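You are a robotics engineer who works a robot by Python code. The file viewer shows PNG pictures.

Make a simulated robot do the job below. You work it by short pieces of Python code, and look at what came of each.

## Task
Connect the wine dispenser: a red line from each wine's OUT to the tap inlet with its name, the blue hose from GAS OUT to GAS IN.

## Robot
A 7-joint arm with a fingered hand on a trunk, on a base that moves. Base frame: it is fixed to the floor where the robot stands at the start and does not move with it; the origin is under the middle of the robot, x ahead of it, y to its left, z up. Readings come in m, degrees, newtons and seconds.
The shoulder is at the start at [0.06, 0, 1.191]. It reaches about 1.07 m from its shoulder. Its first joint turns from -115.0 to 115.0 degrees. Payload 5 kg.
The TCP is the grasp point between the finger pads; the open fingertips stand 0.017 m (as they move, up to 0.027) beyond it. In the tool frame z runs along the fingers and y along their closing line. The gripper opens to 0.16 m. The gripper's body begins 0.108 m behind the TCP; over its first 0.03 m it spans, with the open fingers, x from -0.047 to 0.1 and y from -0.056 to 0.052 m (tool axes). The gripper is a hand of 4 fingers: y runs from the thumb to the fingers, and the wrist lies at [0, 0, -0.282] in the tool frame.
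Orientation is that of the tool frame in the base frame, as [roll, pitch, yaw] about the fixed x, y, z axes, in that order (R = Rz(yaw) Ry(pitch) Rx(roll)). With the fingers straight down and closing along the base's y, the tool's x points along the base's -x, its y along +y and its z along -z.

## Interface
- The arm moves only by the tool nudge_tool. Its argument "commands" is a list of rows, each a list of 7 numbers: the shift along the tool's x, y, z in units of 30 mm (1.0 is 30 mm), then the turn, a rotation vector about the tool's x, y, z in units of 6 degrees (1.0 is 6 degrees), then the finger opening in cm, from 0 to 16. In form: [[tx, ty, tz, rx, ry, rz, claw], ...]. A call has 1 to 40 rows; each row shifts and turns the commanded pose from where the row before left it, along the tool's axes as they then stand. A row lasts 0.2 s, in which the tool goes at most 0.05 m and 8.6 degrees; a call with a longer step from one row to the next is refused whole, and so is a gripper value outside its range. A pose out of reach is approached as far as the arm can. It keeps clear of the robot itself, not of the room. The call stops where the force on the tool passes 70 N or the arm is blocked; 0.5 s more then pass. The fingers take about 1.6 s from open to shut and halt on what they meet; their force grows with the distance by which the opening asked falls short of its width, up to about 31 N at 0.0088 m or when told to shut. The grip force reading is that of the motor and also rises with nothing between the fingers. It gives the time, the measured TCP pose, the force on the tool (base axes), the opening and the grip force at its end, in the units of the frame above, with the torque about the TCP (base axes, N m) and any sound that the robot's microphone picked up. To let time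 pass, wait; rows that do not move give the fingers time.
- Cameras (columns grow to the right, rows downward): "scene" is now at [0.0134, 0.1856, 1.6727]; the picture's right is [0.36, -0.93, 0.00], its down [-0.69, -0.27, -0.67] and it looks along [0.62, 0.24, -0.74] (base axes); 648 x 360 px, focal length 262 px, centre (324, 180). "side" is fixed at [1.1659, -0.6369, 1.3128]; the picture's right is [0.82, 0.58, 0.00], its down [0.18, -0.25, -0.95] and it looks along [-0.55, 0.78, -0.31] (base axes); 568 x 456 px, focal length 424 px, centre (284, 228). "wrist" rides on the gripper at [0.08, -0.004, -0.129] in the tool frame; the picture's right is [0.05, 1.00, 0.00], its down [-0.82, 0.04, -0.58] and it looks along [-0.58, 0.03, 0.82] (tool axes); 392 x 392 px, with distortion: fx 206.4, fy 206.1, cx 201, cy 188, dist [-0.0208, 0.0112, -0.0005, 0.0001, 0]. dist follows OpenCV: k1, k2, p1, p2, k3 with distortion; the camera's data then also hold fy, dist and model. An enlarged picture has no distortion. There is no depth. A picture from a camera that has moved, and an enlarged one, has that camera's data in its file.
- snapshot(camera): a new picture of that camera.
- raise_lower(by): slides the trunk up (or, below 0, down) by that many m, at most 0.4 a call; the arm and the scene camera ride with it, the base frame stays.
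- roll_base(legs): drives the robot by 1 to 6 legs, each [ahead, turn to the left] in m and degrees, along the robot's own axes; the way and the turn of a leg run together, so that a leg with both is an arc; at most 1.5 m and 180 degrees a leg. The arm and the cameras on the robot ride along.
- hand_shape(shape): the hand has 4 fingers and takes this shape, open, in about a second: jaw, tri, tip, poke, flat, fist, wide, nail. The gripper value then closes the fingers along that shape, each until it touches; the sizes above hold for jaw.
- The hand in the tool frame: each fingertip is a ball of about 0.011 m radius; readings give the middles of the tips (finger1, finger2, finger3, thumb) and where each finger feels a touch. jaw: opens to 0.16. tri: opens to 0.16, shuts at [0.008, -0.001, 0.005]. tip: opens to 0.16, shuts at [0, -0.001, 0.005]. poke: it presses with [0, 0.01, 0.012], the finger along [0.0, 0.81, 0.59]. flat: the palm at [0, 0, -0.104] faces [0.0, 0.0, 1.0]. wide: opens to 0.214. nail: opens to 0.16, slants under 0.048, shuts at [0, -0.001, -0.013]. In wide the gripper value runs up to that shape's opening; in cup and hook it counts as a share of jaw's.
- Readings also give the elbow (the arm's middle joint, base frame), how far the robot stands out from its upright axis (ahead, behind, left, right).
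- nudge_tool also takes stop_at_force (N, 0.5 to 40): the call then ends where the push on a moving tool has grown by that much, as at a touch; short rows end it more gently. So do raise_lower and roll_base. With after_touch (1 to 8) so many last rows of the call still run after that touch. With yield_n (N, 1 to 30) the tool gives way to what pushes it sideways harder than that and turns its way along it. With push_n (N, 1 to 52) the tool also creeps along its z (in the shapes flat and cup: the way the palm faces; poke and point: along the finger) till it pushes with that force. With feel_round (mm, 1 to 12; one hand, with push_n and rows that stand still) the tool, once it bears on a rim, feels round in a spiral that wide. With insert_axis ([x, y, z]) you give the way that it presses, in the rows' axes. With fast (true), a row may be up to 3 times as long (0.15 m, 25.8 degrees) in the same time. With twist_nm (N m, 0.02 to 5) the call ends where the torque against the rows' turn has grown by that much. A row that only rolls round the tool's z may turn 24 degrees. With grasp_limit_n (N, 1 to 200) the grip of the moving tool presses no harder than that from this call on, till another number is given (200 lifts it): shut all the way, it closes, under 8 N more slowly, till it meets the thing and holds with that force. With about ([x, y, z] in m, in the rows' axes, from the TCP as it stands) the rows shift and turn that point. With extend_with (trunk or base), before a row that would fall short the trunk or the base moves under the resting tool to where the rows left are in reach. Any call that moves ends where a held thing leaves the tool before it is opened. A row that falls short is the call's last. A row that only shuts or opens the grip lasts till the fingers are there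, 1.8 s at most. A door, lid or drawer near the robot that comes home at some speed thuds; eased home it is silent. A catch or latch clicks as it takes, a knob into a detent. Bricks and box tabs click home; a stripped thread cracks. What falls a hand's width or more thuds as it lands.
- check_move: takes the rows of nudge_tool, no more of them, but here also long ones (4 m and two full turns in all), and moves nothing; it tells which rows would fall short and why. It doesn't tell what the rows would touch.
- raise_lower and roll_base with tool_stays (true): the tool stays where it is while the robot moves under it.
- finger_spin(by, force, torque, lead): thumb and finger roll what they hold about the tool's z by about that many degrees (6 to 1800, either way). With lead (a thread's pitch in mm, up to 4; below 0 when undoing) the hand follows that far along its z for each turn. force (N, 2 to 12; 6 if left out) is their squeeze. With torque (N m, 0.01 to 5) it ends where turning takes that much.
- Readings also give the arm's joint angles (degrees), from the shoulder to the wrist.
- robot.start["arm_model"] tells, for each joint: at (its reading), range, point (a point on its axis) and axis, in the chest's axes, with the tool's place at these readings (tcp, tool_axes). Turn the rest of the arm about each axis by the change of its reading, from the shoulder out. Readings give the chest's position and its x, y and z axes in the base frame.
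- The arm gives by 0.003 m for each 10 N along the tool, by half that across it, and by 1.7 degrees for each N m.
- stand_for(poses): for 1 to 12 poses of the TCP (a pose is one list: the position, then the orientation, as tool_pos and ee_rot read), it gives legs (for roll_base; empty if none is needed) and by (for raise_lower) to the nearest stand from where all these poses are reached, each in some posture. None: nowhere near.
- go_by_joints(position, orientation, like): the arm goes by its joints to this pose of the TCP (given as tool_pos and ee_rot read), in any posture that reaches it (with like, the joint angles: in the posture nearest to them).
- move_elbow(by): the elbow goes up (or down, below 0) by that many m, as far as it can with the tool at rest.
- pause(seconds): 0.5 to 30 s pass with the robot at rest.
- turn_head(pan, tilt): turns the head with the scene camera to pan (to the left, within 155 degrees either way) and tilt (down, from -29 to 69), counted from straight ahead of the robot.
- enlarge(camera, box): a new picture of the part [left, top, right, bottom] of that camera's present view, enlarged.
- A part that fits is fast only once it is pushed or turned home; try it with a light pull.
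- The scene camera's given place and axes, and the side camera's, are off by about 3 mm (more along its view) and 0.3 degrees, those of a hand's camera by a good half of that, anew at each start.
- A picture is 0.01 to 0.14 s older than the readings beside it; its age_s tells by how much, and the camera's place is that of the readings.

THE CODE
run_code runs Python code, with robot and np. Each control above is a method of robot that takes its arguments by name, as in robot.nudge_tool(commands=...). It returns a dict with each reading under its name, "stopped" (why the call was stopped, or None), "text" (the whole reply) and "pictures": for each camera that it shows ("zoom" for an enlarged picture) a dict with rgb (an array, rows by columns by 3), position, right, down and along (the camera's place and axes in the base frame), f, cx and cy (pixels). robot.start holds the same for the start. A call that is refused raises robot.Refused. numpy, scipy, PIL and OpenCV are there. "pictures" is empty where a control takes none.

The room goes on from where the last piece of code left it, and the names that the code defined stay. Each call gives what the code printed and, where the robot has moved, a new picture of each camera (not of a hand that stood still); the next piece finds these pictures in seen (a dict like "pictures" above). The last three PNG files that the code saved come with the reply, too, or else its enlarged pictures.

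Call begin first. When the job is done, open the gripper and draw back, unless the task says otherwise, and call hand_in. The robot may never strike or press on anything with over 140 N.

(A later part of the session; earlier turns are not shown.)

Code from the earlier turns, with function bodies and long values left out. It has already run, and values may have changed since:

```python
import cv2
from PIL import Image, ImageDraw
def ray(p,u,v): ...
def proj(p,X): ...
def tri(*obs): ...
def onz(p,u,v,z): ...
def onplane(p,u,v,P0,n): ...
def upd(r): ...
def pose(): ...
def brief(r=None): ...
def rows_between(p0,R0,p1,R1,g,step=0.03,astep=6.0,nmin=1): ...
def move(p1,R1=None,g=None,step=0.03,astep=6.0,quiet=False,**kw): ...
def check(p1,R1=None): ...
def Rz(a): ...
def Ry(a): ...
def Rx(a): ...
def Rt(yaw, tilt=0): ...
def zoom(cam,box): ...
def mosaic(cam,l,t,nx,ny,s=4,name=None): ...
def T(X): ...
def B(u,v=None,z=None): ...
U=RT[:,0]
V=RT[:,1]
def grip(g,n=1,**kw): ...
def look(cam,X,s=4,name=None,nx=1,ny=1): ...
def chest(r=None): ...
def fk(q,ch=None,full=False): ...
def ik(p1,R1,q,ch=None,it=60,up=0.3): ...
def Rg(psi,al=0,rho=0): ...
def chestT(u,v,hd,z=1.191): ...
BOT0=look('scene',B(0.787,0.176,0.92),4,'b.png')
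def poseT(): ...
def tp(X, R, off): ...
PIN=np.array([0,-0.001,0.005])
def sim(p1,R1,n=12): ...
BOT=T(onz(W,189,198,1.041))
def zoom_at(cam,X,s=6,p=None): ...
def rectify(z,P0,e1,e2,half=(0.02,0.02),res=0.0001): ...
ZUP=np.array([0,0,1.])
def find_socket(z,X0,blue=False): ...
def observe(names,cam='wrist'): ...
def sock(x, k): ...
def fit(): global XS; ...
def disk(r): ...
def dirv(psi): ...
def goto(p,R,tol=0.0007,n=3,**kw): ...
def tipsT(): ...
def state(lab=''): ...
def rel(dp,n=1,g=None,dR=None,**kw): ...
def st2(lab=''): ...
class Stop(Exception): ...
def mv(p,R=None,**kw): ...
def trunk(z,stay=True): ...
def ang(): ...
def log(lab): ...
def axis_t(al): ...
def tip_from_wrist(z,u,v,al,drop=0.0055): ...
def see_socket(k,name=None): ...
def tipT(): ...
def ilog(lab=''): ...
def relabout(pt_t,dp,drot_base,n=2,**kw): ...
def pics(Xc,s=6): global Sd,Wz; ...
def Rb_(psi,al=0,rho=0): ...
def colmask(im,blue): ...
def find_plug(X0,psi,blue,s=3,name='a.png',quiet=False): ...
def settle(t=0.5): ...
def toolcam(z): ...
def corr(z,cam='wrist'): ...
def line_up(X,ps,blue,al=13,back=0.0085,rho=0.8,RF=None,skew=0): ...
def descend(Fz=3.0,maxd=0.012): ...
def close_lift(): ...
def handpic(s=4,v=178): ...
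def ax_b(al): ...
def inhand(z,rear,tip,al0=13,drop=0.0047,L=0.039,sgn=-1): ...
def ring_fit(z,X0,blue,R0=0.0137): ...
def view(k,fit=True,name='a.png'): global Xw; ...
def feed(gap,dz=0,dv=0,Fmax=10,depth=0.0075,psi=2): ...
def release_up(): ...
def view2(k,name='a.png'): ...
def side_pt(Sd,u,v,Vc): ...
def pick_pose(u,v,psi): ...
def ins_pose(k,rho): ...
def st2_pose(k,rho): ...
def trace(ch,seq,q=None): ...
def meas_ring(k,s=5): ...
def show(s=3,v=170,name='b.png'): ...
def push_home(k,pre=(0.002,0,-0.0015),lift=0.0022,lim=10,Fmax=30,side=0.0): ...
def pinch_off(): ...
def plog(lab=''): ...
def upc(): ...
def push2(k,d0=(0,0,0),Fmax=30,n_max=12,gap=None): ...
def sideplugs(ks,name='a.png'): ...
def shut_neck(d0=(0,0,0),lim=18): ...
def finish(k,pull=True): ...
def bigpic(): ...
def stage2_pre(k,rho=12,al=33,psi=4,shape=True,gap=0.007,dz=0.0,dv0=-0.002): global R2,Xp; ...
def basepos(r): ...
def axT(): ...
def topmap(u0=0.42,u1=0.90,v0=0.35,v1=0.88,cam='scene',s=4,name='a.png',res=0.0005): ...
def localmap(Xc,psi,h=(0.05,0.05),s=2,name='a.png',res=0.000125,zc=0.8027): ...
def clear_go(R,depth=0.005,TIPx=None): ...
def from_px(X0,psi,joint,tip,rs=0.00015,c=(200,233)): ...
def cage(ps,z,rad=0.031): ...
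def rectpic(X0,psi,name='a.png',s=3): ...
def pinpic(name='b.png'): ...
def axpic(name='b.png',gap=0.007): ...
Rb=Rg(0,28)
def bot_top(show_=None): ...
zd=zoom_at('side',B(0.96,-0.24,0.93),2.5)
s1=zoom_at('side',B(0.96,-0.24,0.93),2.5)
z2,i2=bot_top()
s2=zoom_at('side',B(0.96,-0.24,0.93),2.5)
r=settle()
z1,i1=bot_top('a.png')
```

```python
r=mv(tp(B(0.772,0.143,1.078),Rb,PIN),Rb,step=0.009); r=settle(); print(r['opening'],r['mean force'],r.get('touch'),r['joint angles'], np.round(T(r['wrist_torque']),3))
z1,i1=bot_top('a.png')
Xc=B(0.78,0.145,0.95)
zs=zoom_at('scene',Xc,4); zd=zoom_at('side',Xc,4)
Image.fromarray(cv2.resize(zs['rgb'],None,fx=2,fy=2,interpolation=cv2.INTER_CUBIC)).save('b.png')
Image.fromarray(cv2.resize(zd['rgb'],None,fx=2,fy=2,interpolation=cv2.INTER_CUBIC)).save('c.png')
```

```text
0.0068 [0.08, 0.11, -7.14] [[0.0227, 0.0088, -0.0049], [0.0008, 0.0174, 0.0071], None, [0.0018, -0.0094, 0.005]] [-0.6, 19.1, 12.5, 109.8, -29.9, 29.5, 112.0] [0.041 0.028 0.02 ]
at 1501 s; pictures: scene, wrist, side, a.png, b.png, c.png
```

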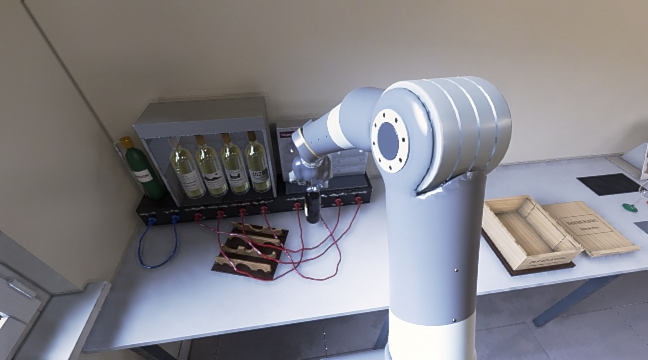

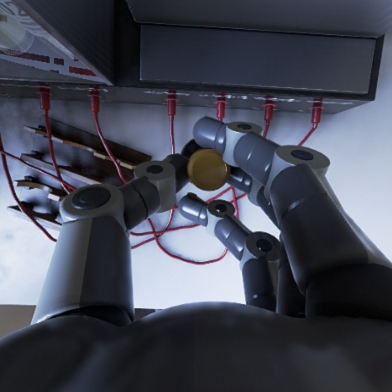

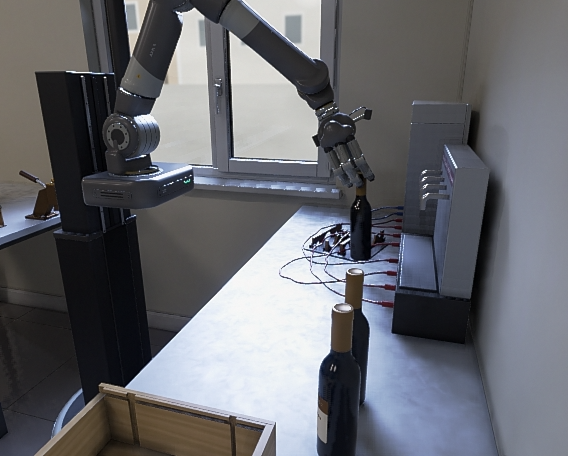

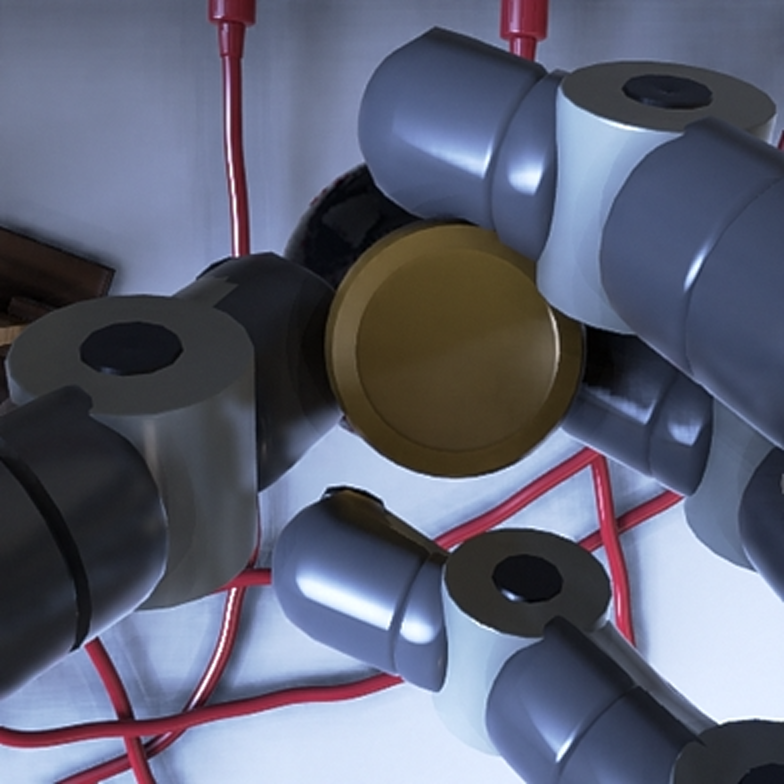

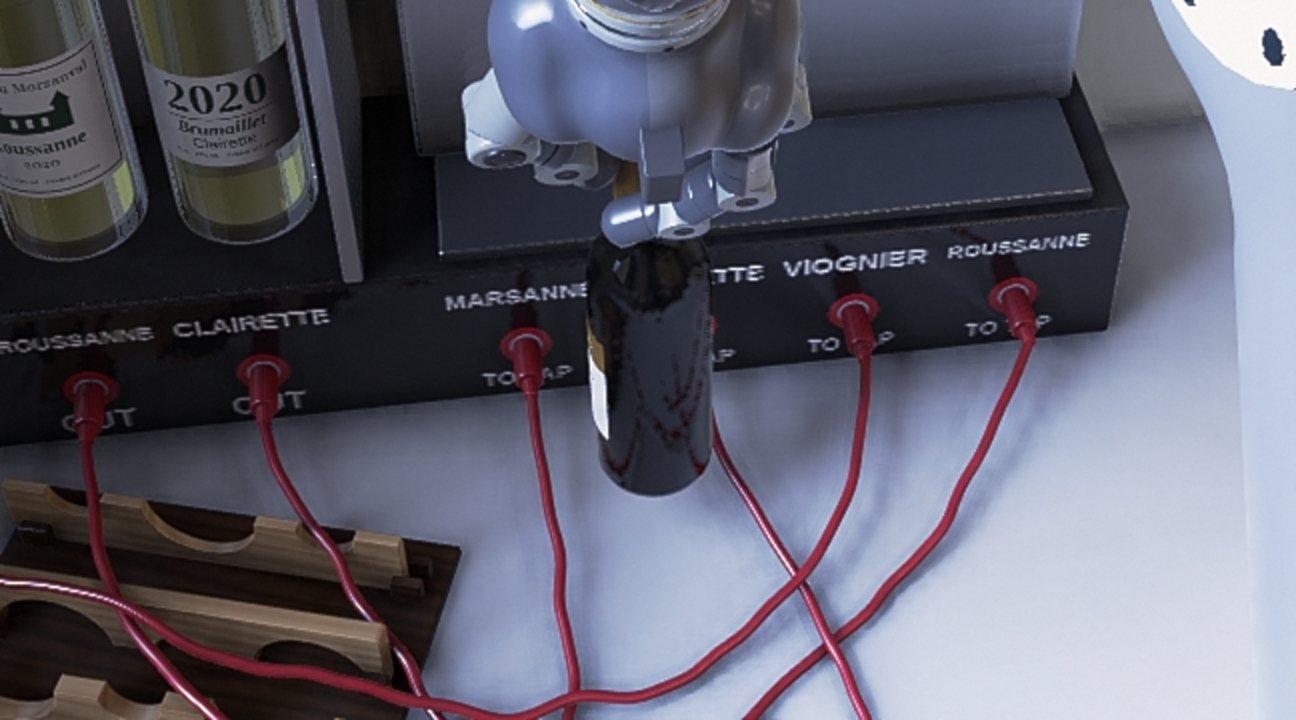

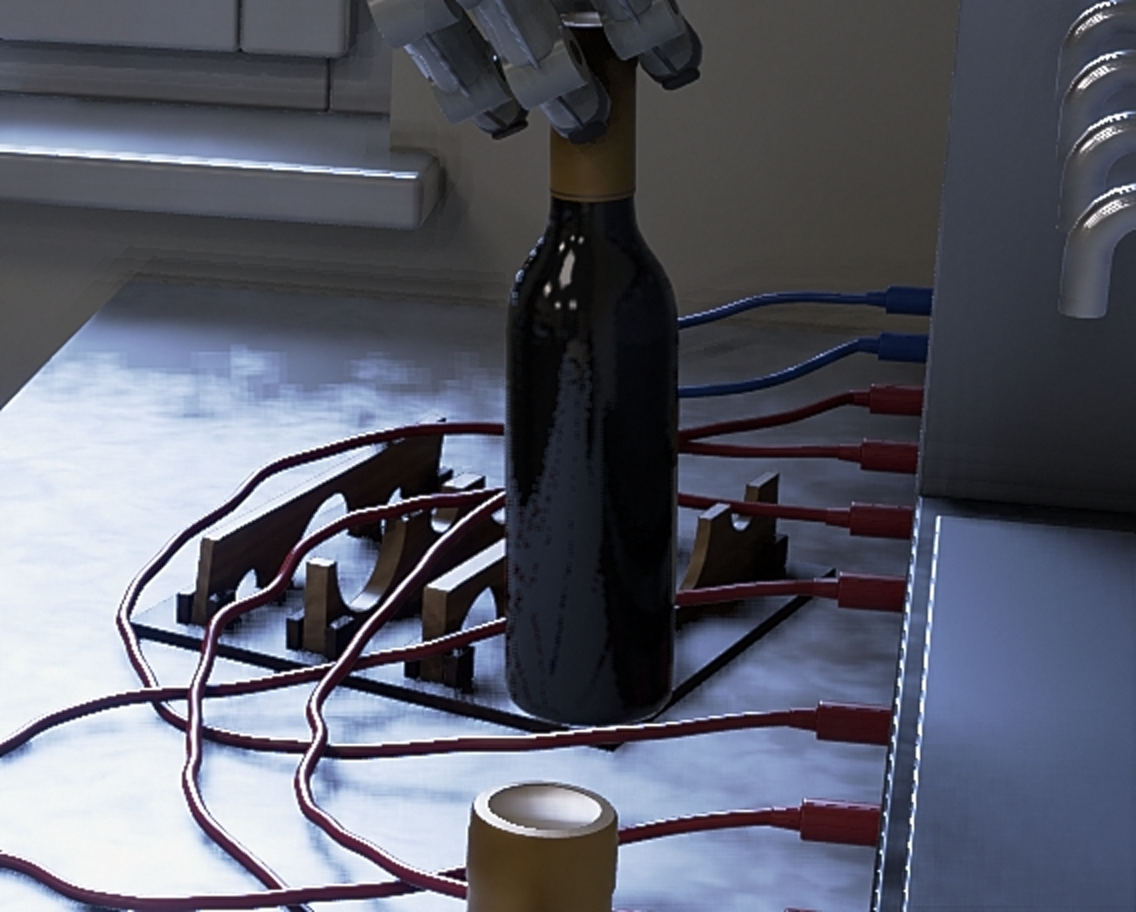

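```python
p,R=pose(); print('PIN',T(p+R@PIN))
zt=(p+R@PIN)[2]+0.025; zf=zt-0.241
Xtop=onz(z1,456/2,350/2,zt); print('top (wrist)',T(Xtop))
Xf,res=tri((zs,655/2,455/2),(zd,590/2,697/2)); print('foot tri',T(Xf),res,zf)
print('side: top',T(onplane(zd,590/2,20/2,Xtop,V)),'neck',T(onplane(zd,593/2,195/2,Xtop,V)),'foot',T(onplane(zd,590/2,697/2,Xtop,V)))
print('scene: shoulder',T(onplane(zs,648/2,290/2,Xtop,U)),'foot',T(onplane(zs,655/2,455/2,Xtop+0.008*U,U)))
print('wrist: body centre at shoulder',T(onz(z1,425/2,300/2,zt-0.10)))
for u,v in [(542,500),(558,570),(565,625)]: print('A scene',T(onz(zs,u/2,v/2,0.815)))
print('A wrist',T(onz(z1,240/2,250/2,0.82)),T(onz(z1,232/2,40/2,0.84)))
print('MT scene',T(onplane(zs,526/2,345/2,B(0.892,0,0),U)))
```

```text
PIN [0.7744 0.1444 1.0776]
top (wrist) [0.7759 0.1384 1.1026]
foot tri [0.7932 0.1422 0.8638] [0.0008, 0.0008] 0.8615837277262547
side: top [0.7796 0.1384 1.103 ] neck [0.7839 0.1384 1.0442] foot [0.7929 0.1384 0.8647]
scene: shoulder [0.7759 0.1438 1.0011] foot [0.7839 0.1432 0.8762]
wrist: body centre at shoulder [0.7805 0.1387 1.0026]
A scene [0.8129 0.2008 0.815 ]
A scene [0.7673 0.1959 0.815 ]
A scene [0.7338 0.195  0.815 ]
A wrist [0.7932 0.1946 0.82  ] [0.8561 0.1965 0.84  ]
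MT scene [0.892  0.2017 0.8484]
at 1501 s; pictures: none, as the robot has not moved
```

```python
r=relabout(PIN,0.005*U+0.009*V,3.2*V,n=4); r=settle()
r=rel([0,0,-0.048],8,stop_at_force=3); r=settle(); print(r['opening'],r['mean force'],r.get('touch'))
p,R=pose(); print('PIN',T(p+R@PIN))
Xc=B(0.78,0.15,0.91)
zs=zoom_at('scene',Xc,4); zd=zoom_at('side',Xc,4)
Image.fromarray(cv2.resize(zs['rgb'],None,fx=2,fy=2,interpolation=cv2.INTER_CUBIC)).save('b.png')
Image.fromarray(cv2.resize(zd['rgb'],None,fx=2,fy=2,interpolation=cv2.INTER_CUBIC)).save('c.png')
```

```text
0.0069 [-0.14, 0.12, -6.77] [[0.023, 0.0081, -0.0049], [0.0009, 0.0185, 0.0075], None, [0.0024, -0.0097, 0.0046]]
PIN [0.7785 0.1537 1.0297]
at 1506 s; pictures: scene, wrist, side, b.png, c.png
```

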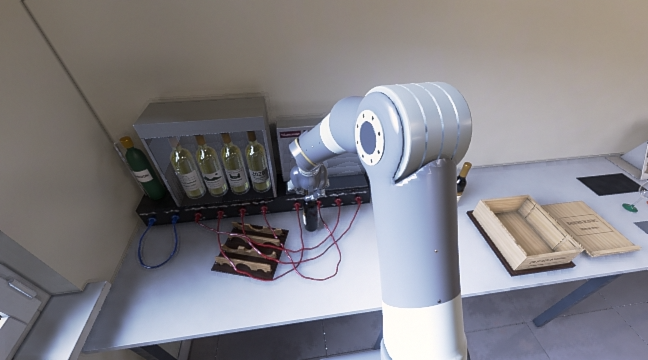

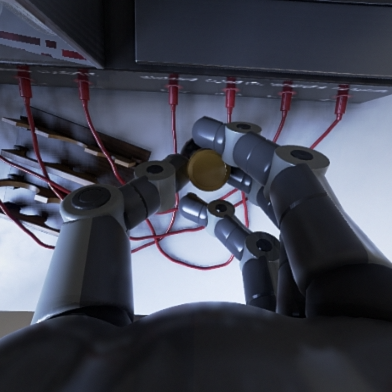

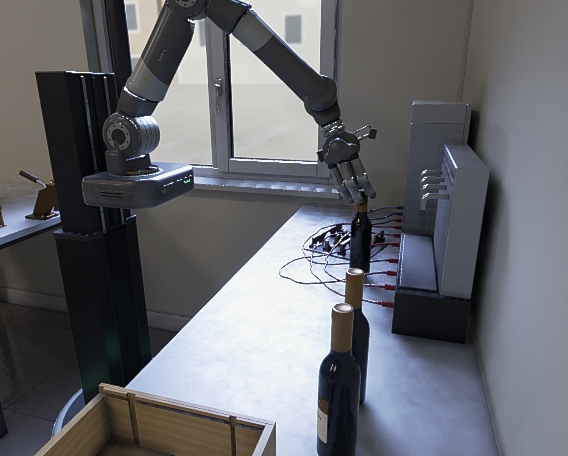

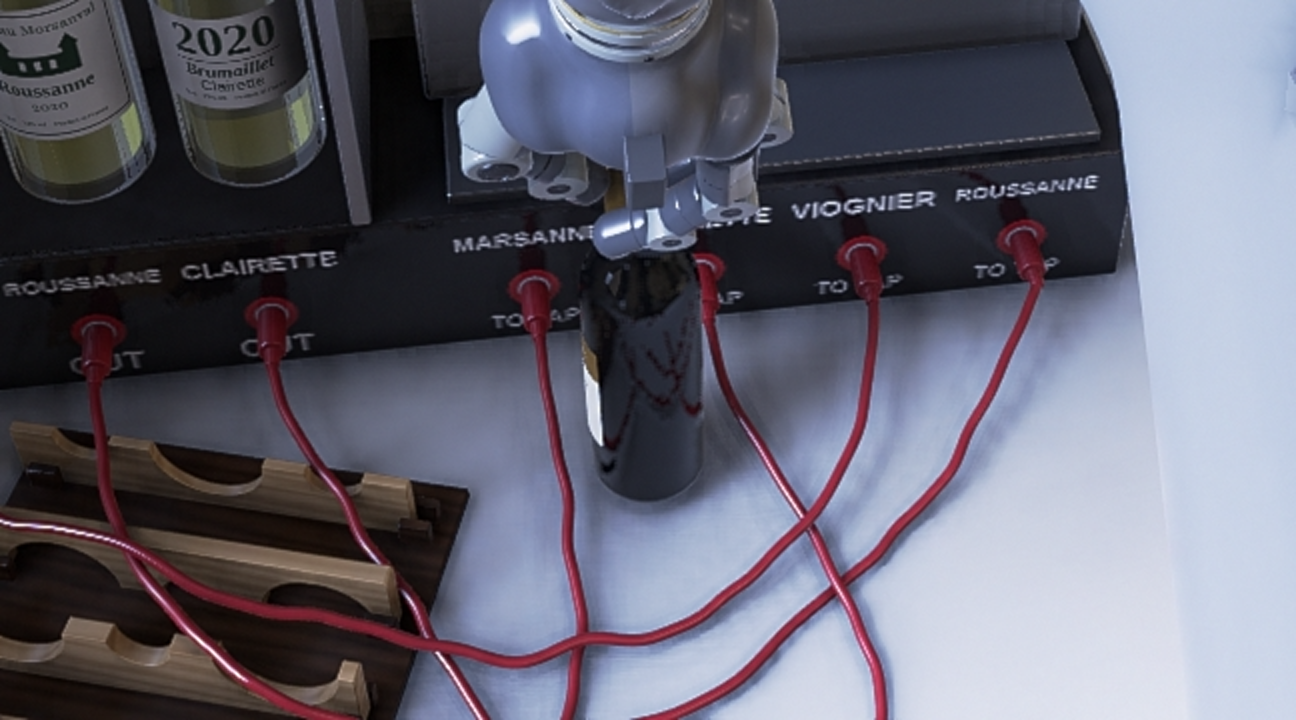

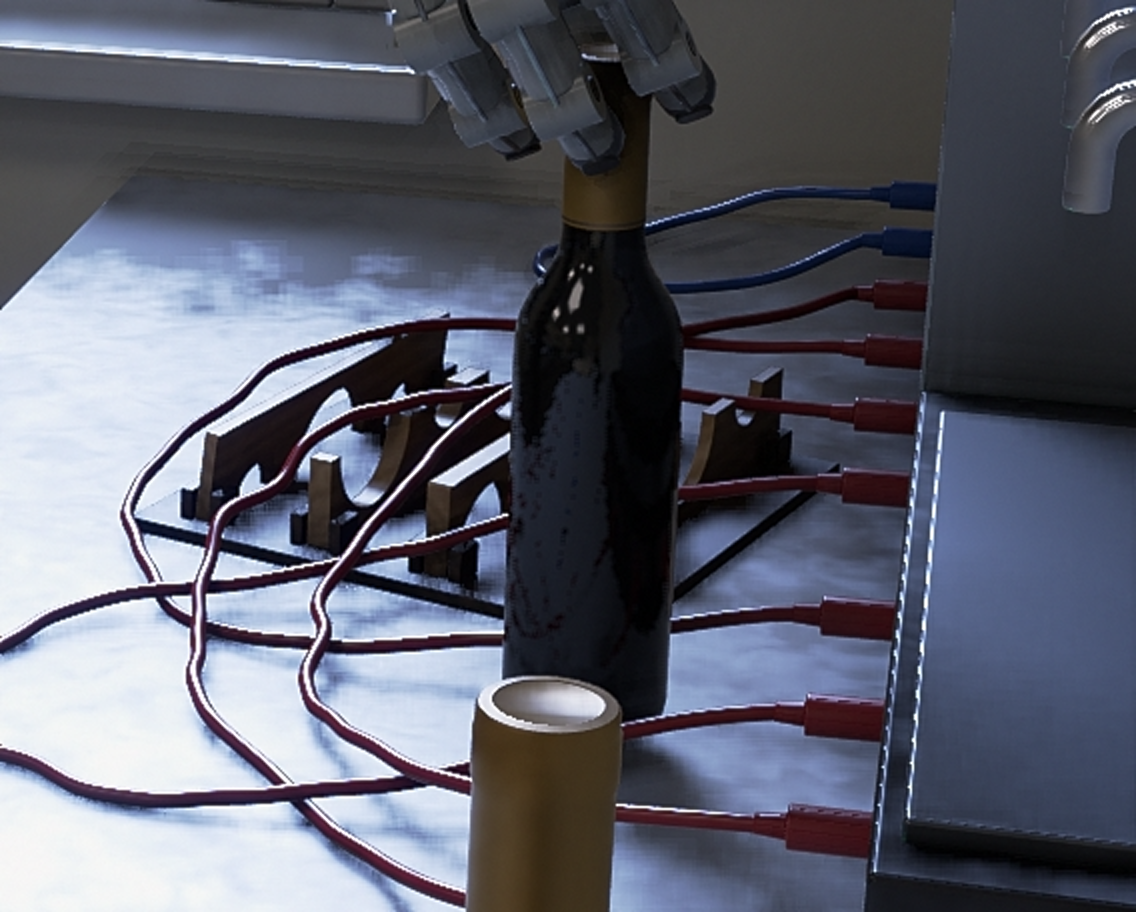

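```python
Xv=B(0.78,0.150,1.0)
a_=T(onplane(zd,604.5/2,220/2,Xv,V)); b_=T(onplane(zd,585/2,680/2,Xv,V)); print(a_,b_,np.degrees(np.arctan2(b_[0]-a_[0],a_[2]-b_[2])))
tilt=np.degrees(np.arctan2(b_[0]-a_[0],a_[2]-b_[2]))
if abs(tilt)>0.7: r=relabout(PIN,0.002*U,float(np.clip(tilt,-2,2))*V,n=2); settle()
r=rel([0,0,-0.009],3,stop_at_force=3)
for i in range(14):
    r=settle(); F=r['mean force']; print(i,round((pose()[0]+pose()[1]@PIN)[2],4),F)
    if F[2]>-1.0: break
    r=rel([0,0,-0.0012],1)
```

```text
[0.7878 0.15   0.9963] [0.7906 0.15   0.8262] 0.93899624843185
0 1.0218 [-0.31, -0.43, -7.12]
1 1.0195 [0.11, -0.47, -6.98]
2 1.0188 [0.18, -0.52, -7.27]
3 1.0185 [-0.2, 0.01, -6.9]
4 1.0173 [0.16, 0.75, -3.71]
5 1.0177 [0.51, 0.57, -1.0]
6 1.0176 [0.79, 0.12, 2.6]
at 1515 s; pictures: scene, wrist, side
```

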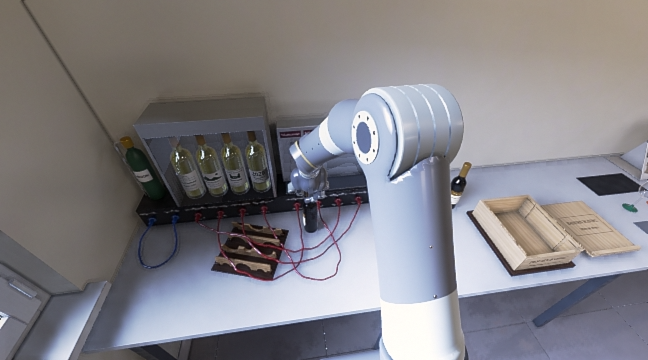

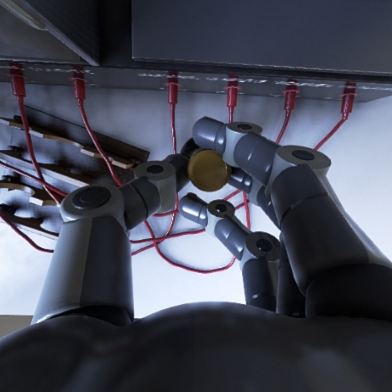

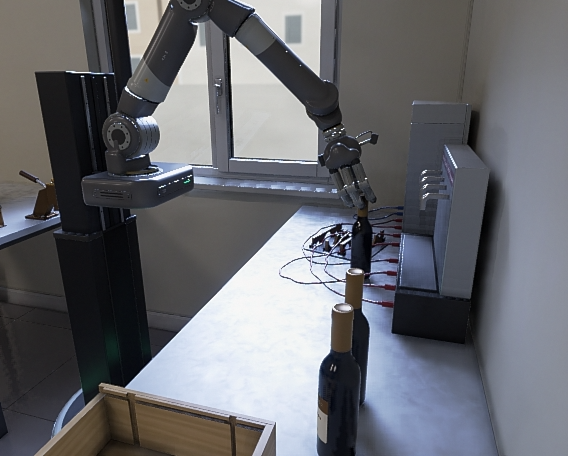

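```python
r=rel([0,-0.0,0.0006],1)
for lim in (15,7,3):
    r=grip(0,3,grasp_limit_n=lim); r=settle(); print(lim,r['opening'],r['gripper_force'],r['mean force'],r.get('touch'))
for g in (1.6,2.2,2.8,3.4,4.5,6.5):
    r=grip(g,2); print(g,r['opening'],r['gripper_force'],np.round(r['ft_force'],1),r.get('touch'))
r=settle(); z1,i1=bot_top('a.png')
```

```text
15 0.0063 15.3 [0.71, 0.39, 2.59] [[0.0213, 0.0084, -0.0027], [0.0012, 0.0187, 0.007], None, [0.002, -0.01, 0.0049]]
7 0.0069 6.9 [1.21, 0.23, 3.25] [[0.0221, 0.0077, -0.0001], [0.001, 0.0163, 0.0082], None, [0.0022, -0.0107, 0.0053]]
3 0.0078 3.0 [1.08, 0.1, 3.24] [[0.0218, 0.0061, -0.0005], [0.0009, 0.0163, 0.008], None, [0.0016, -0.0117, 0.0053]]
1.6 0.0113 0.2 [0.9 0.4 0.4] [[0.022, 0.0067, 0.0024], [0.0013, 0.0158, 0.008], None, [0.0015, -0.0112, 0.0055]]
2.2 0.0242 1.9 [-0.3 -0.1 -0.5] [None, [0.0017, 0.0139, 0.0068], None, [0.0017, -0.0132, 0.0048]]
2.8 0.0269 0.1 [ 0.2 -0.5 -1. ] [None, [0.0036, 0.0156, 0.0084], None, None]
3.4 0.0326 0.0 [0.1 0.2 0.3] None
4.5 0.0438 0.1 [ 0.4  0.2 -0.2] None
6.5 0.064 0.1 [0.2 0.3 0.3] None
at 1528 s; pictures: scene, wrist, side, a.png
```

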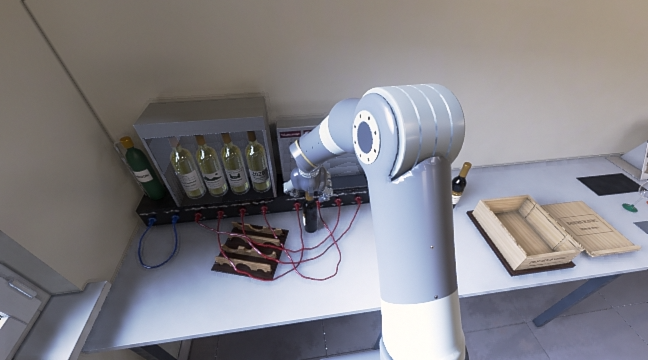

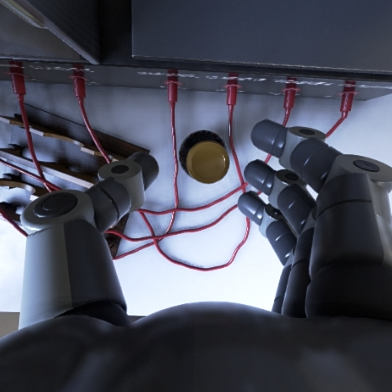

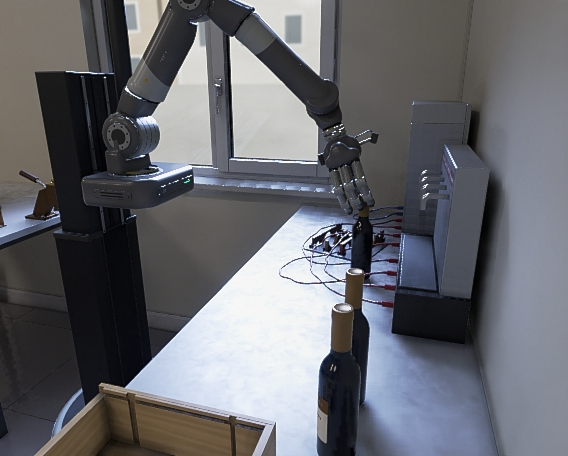

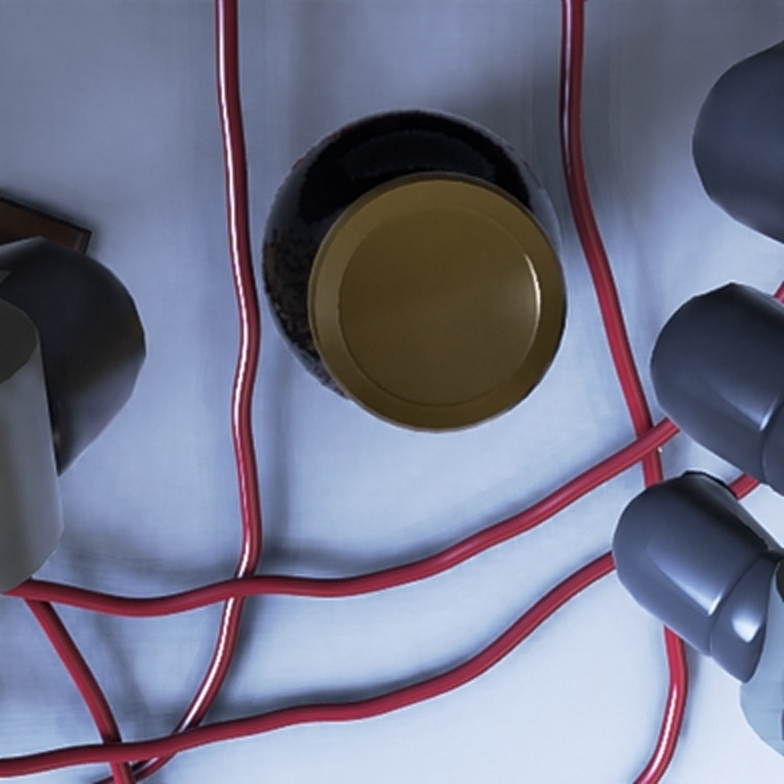

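```python
r=rel(np.array([0,0,0.07])-0.02*U,6,stop_at_force=4,grasp_limit_n=200)
mv(B(0.62,0.10,1.22),Rg(0,10),step=0.025)
mv(B(0.45,-0.15,1.28),Rg(-20,0),step=0.03,g=10.0); r=settle(); print(r['joint angles'],r['opening'])
r=upd(robot.turn_head(pan=18,tilt=45))
sideplugs(['GO','GI','VO','MO','RO','CO','MT','CT','VT','RT'],'b.png')
z=topmap(0.52,0.95,-0.15,0.88,res=0.0007,s=4)
```

```text
[23.0, -11.1, -8.6, 109.0, -32.6, 99.1, 48.5] 0.0991
at 1537 s; pictures: scene, wrist, side, b.png, a.png
```

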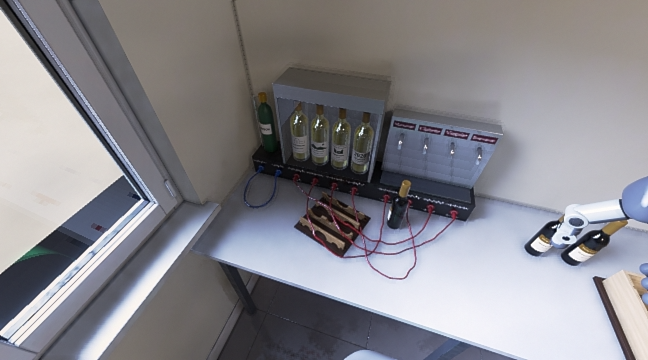

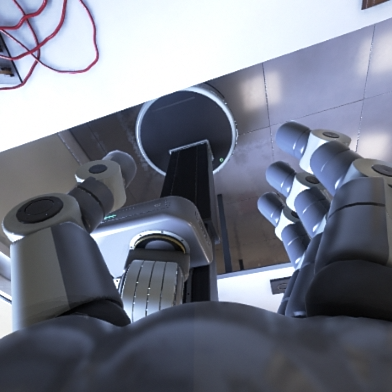

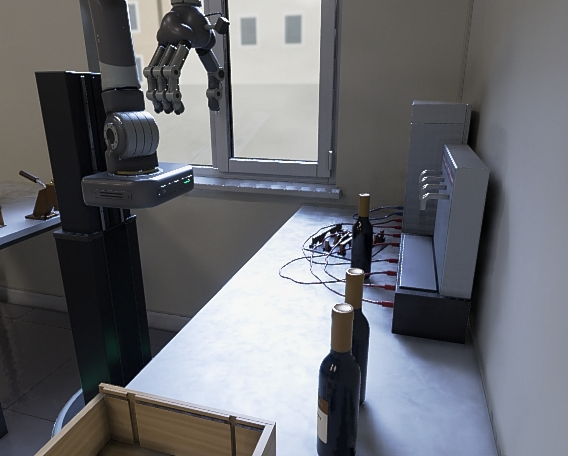

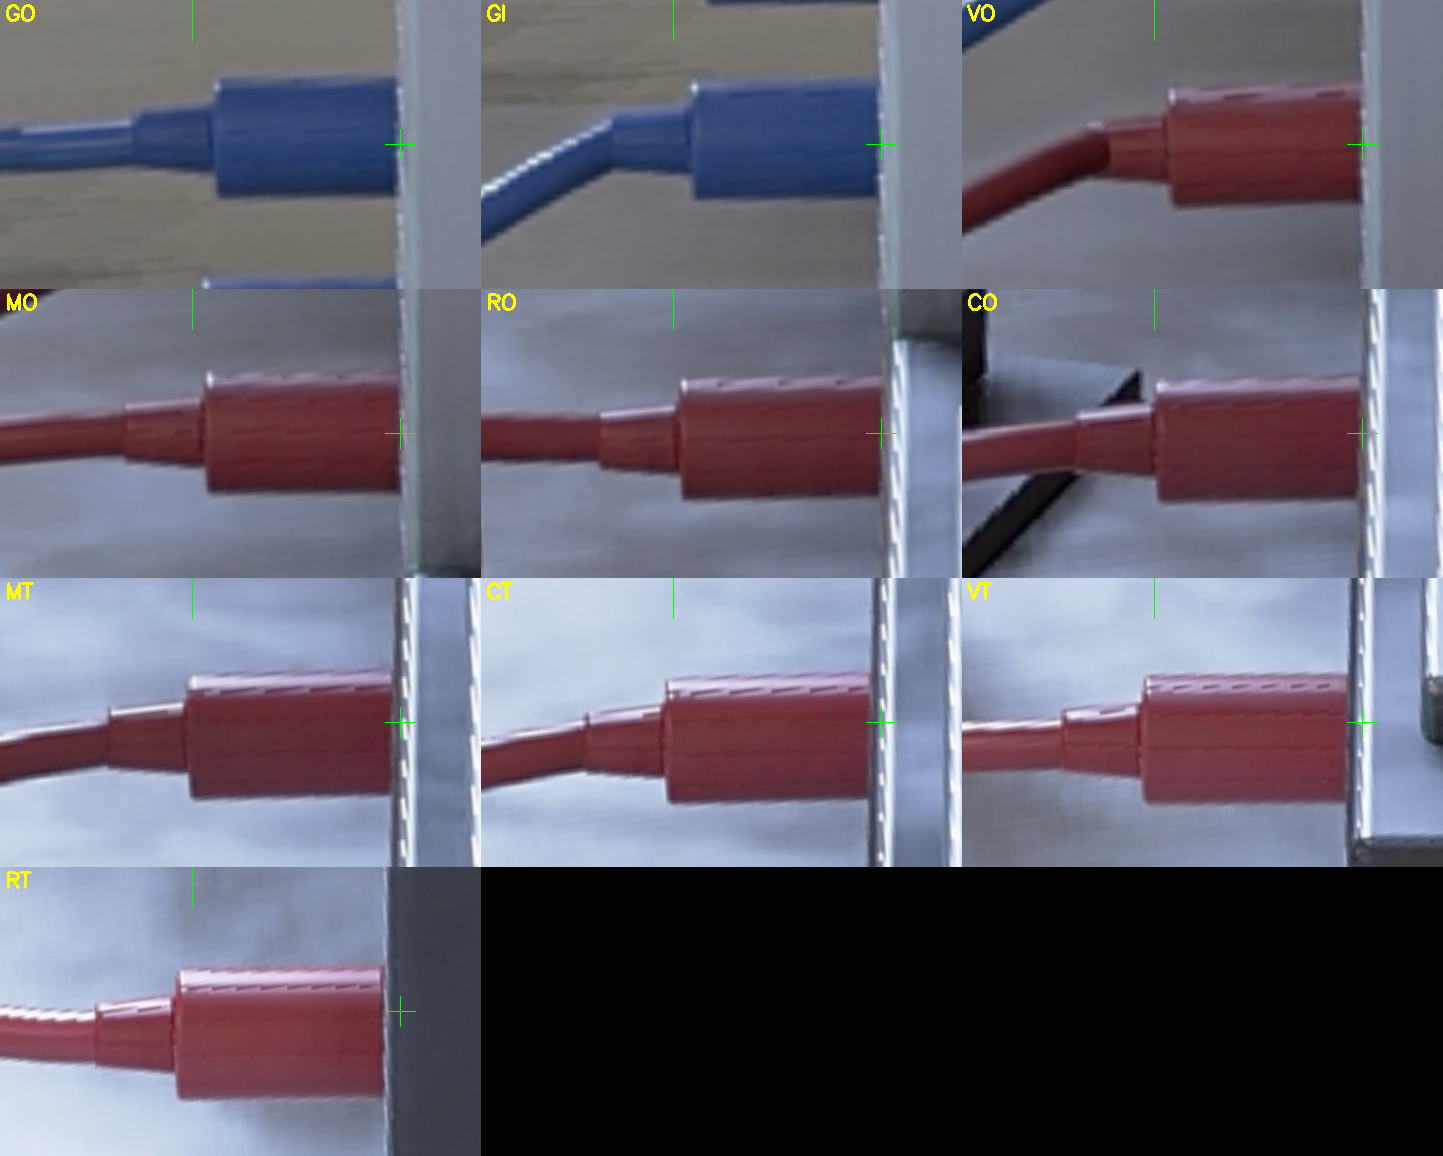

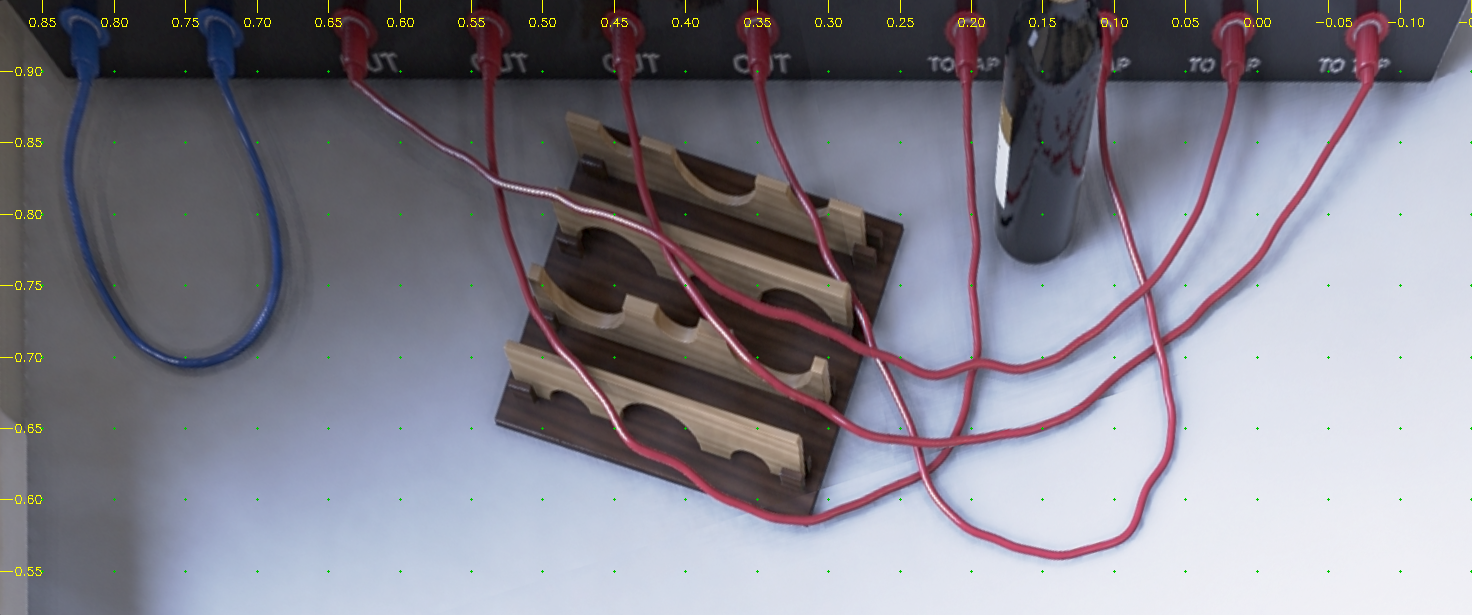

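```python
r=upd(robot.pause(seconds=3))
p=robot.snapshot(camera='scene')['pictures']['scene']
z=look('scene',B(0.892,0.36,0.88),6,None,3,2)
im,_=rectify(z,B(0.892,0.36,0.90),-V,-ZUP,(0.50,0.13),0.0006)
Image.fromarray(np.clip((im/255.)**0.7*255,0,255).astype('u1')).save('a.png')
s=robot.snapshot(camera='side')['pictures']['side']; s0=robot.start['pictures']['side']
crop=lambda a:cv2.resize(a[90:456,250:520],None,fx=2.4,fy=2.4,interpolation=cv2.INTER_CUBIC)
Image.fromarray(np.hstack([crop(s0['rgb']),crop(s['rgb'])])).save('b.png')
zb=zoom_at('scene',B(0.785,0.15,0.92),6)
a0=BOT0['rgb'][40:300,230:420]; a0=cv2.resize(a0,(int(190*720/260),720),interpolation=cv2.INTER_CUBIC)
Image.fromarray(np.hstack([a0,cv2.resize(zb['rgb'],None,fx=2,fy=2,interpolation=cv2.INTER_CUBIC)[:,350:950]])).save('c.png')
print('bottle top now (wrist)',T(onz(z1,438/2,310/2,1.041)),'start',BOT)
print('view azimuths',[np.degrees(np.arctan2(*(T(c['position'])-np.array(b))[[1,0]])) for c,b in ((BOT0,BOT),(zb,(0.786,0.15,1.041)))])
```

```text
bottle top now (wrist) [0.7865 0.1469 1.041 ] start [0.7842 0.1714 1.041 ]
view azimuths [np.float64(-179.9927390882141), np.float64(173.1562665513775)]
at 1540 s; pictures: scene, wrist, side, a.png, b.png, c.png
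```

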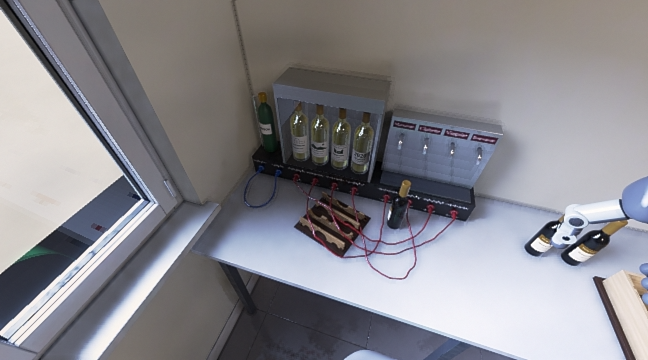

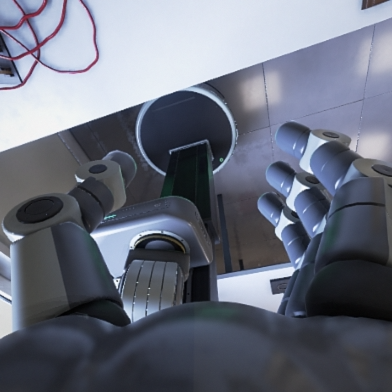

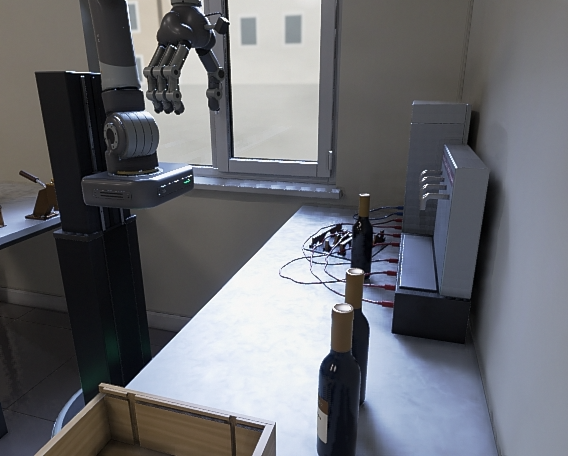

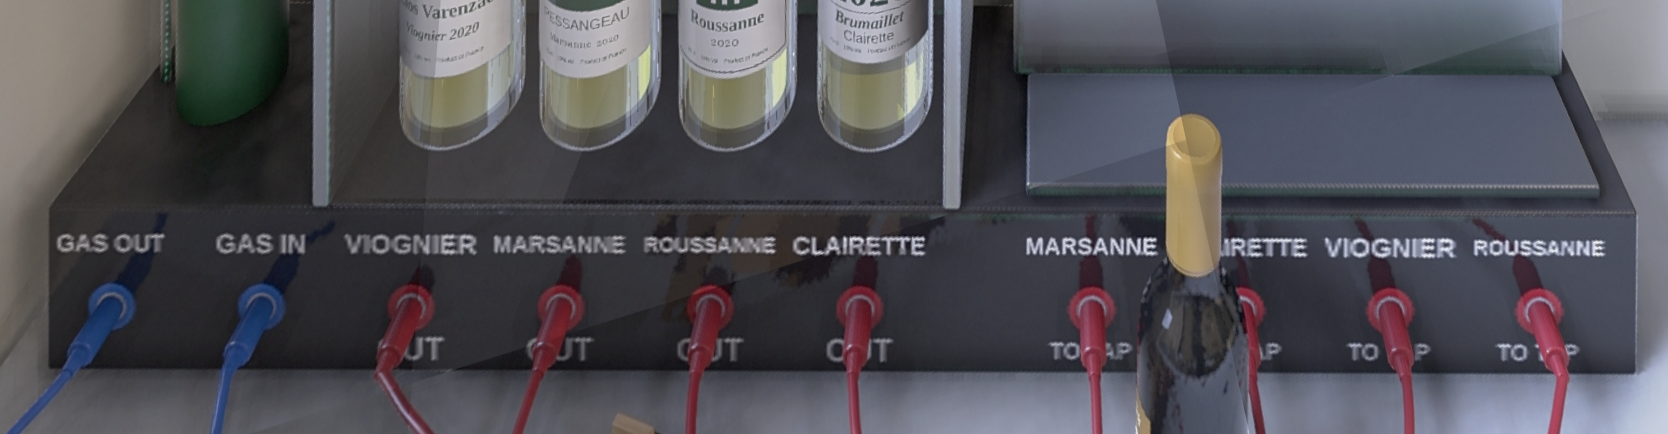

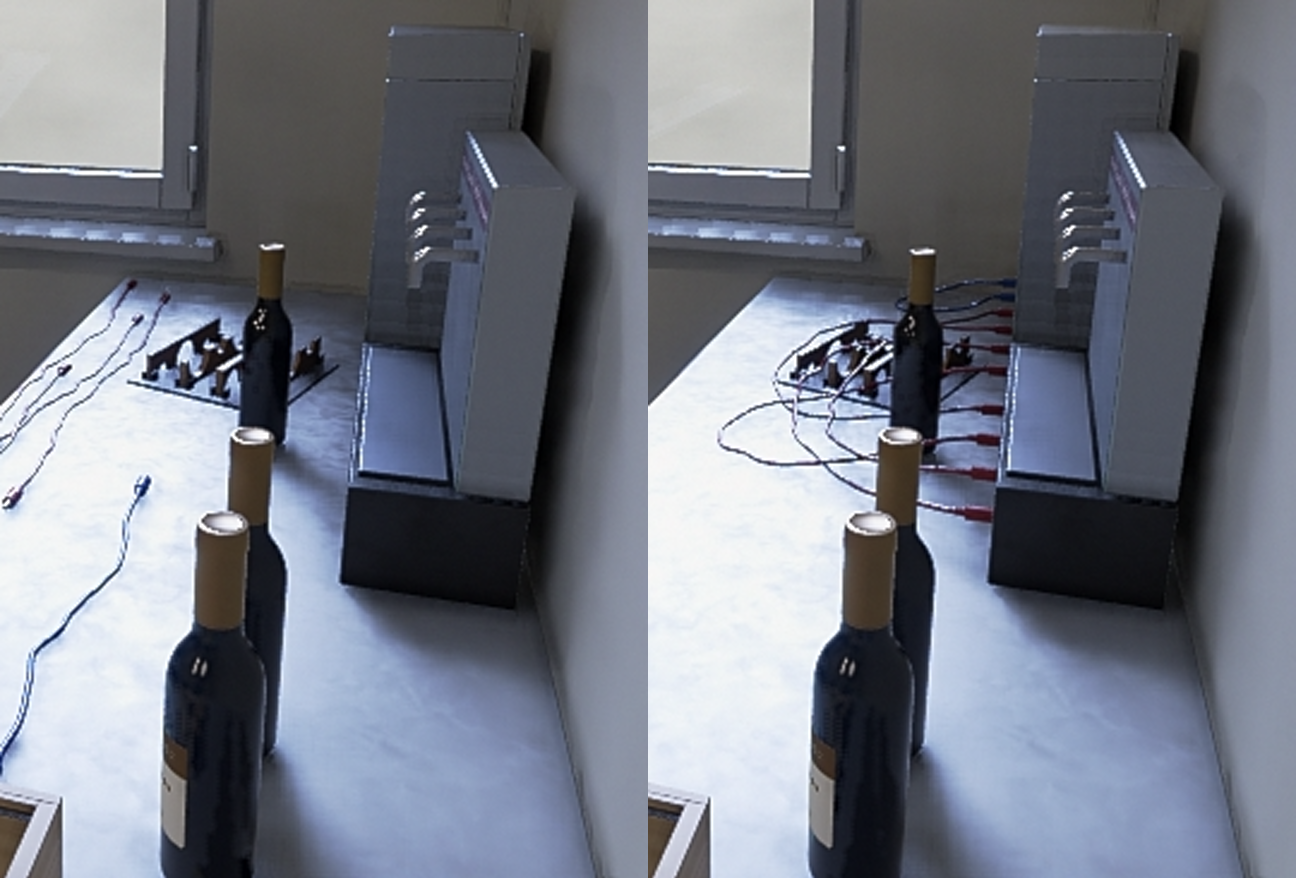

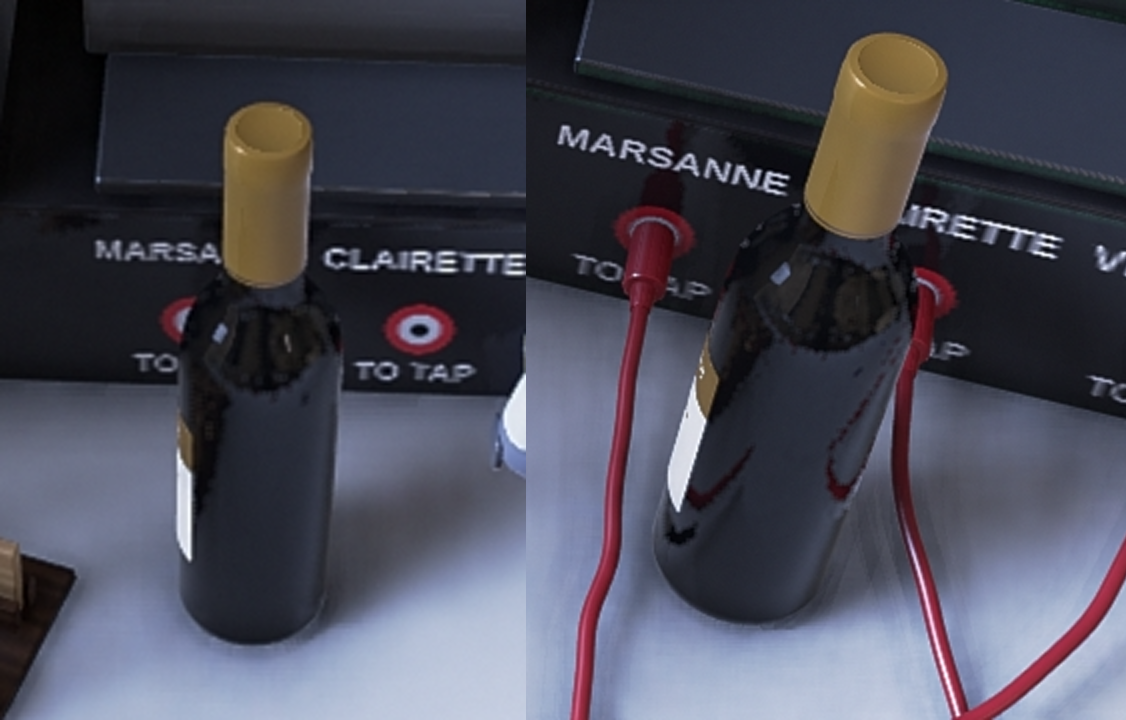

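Request:
hand_in()

```text
Handed in.
```

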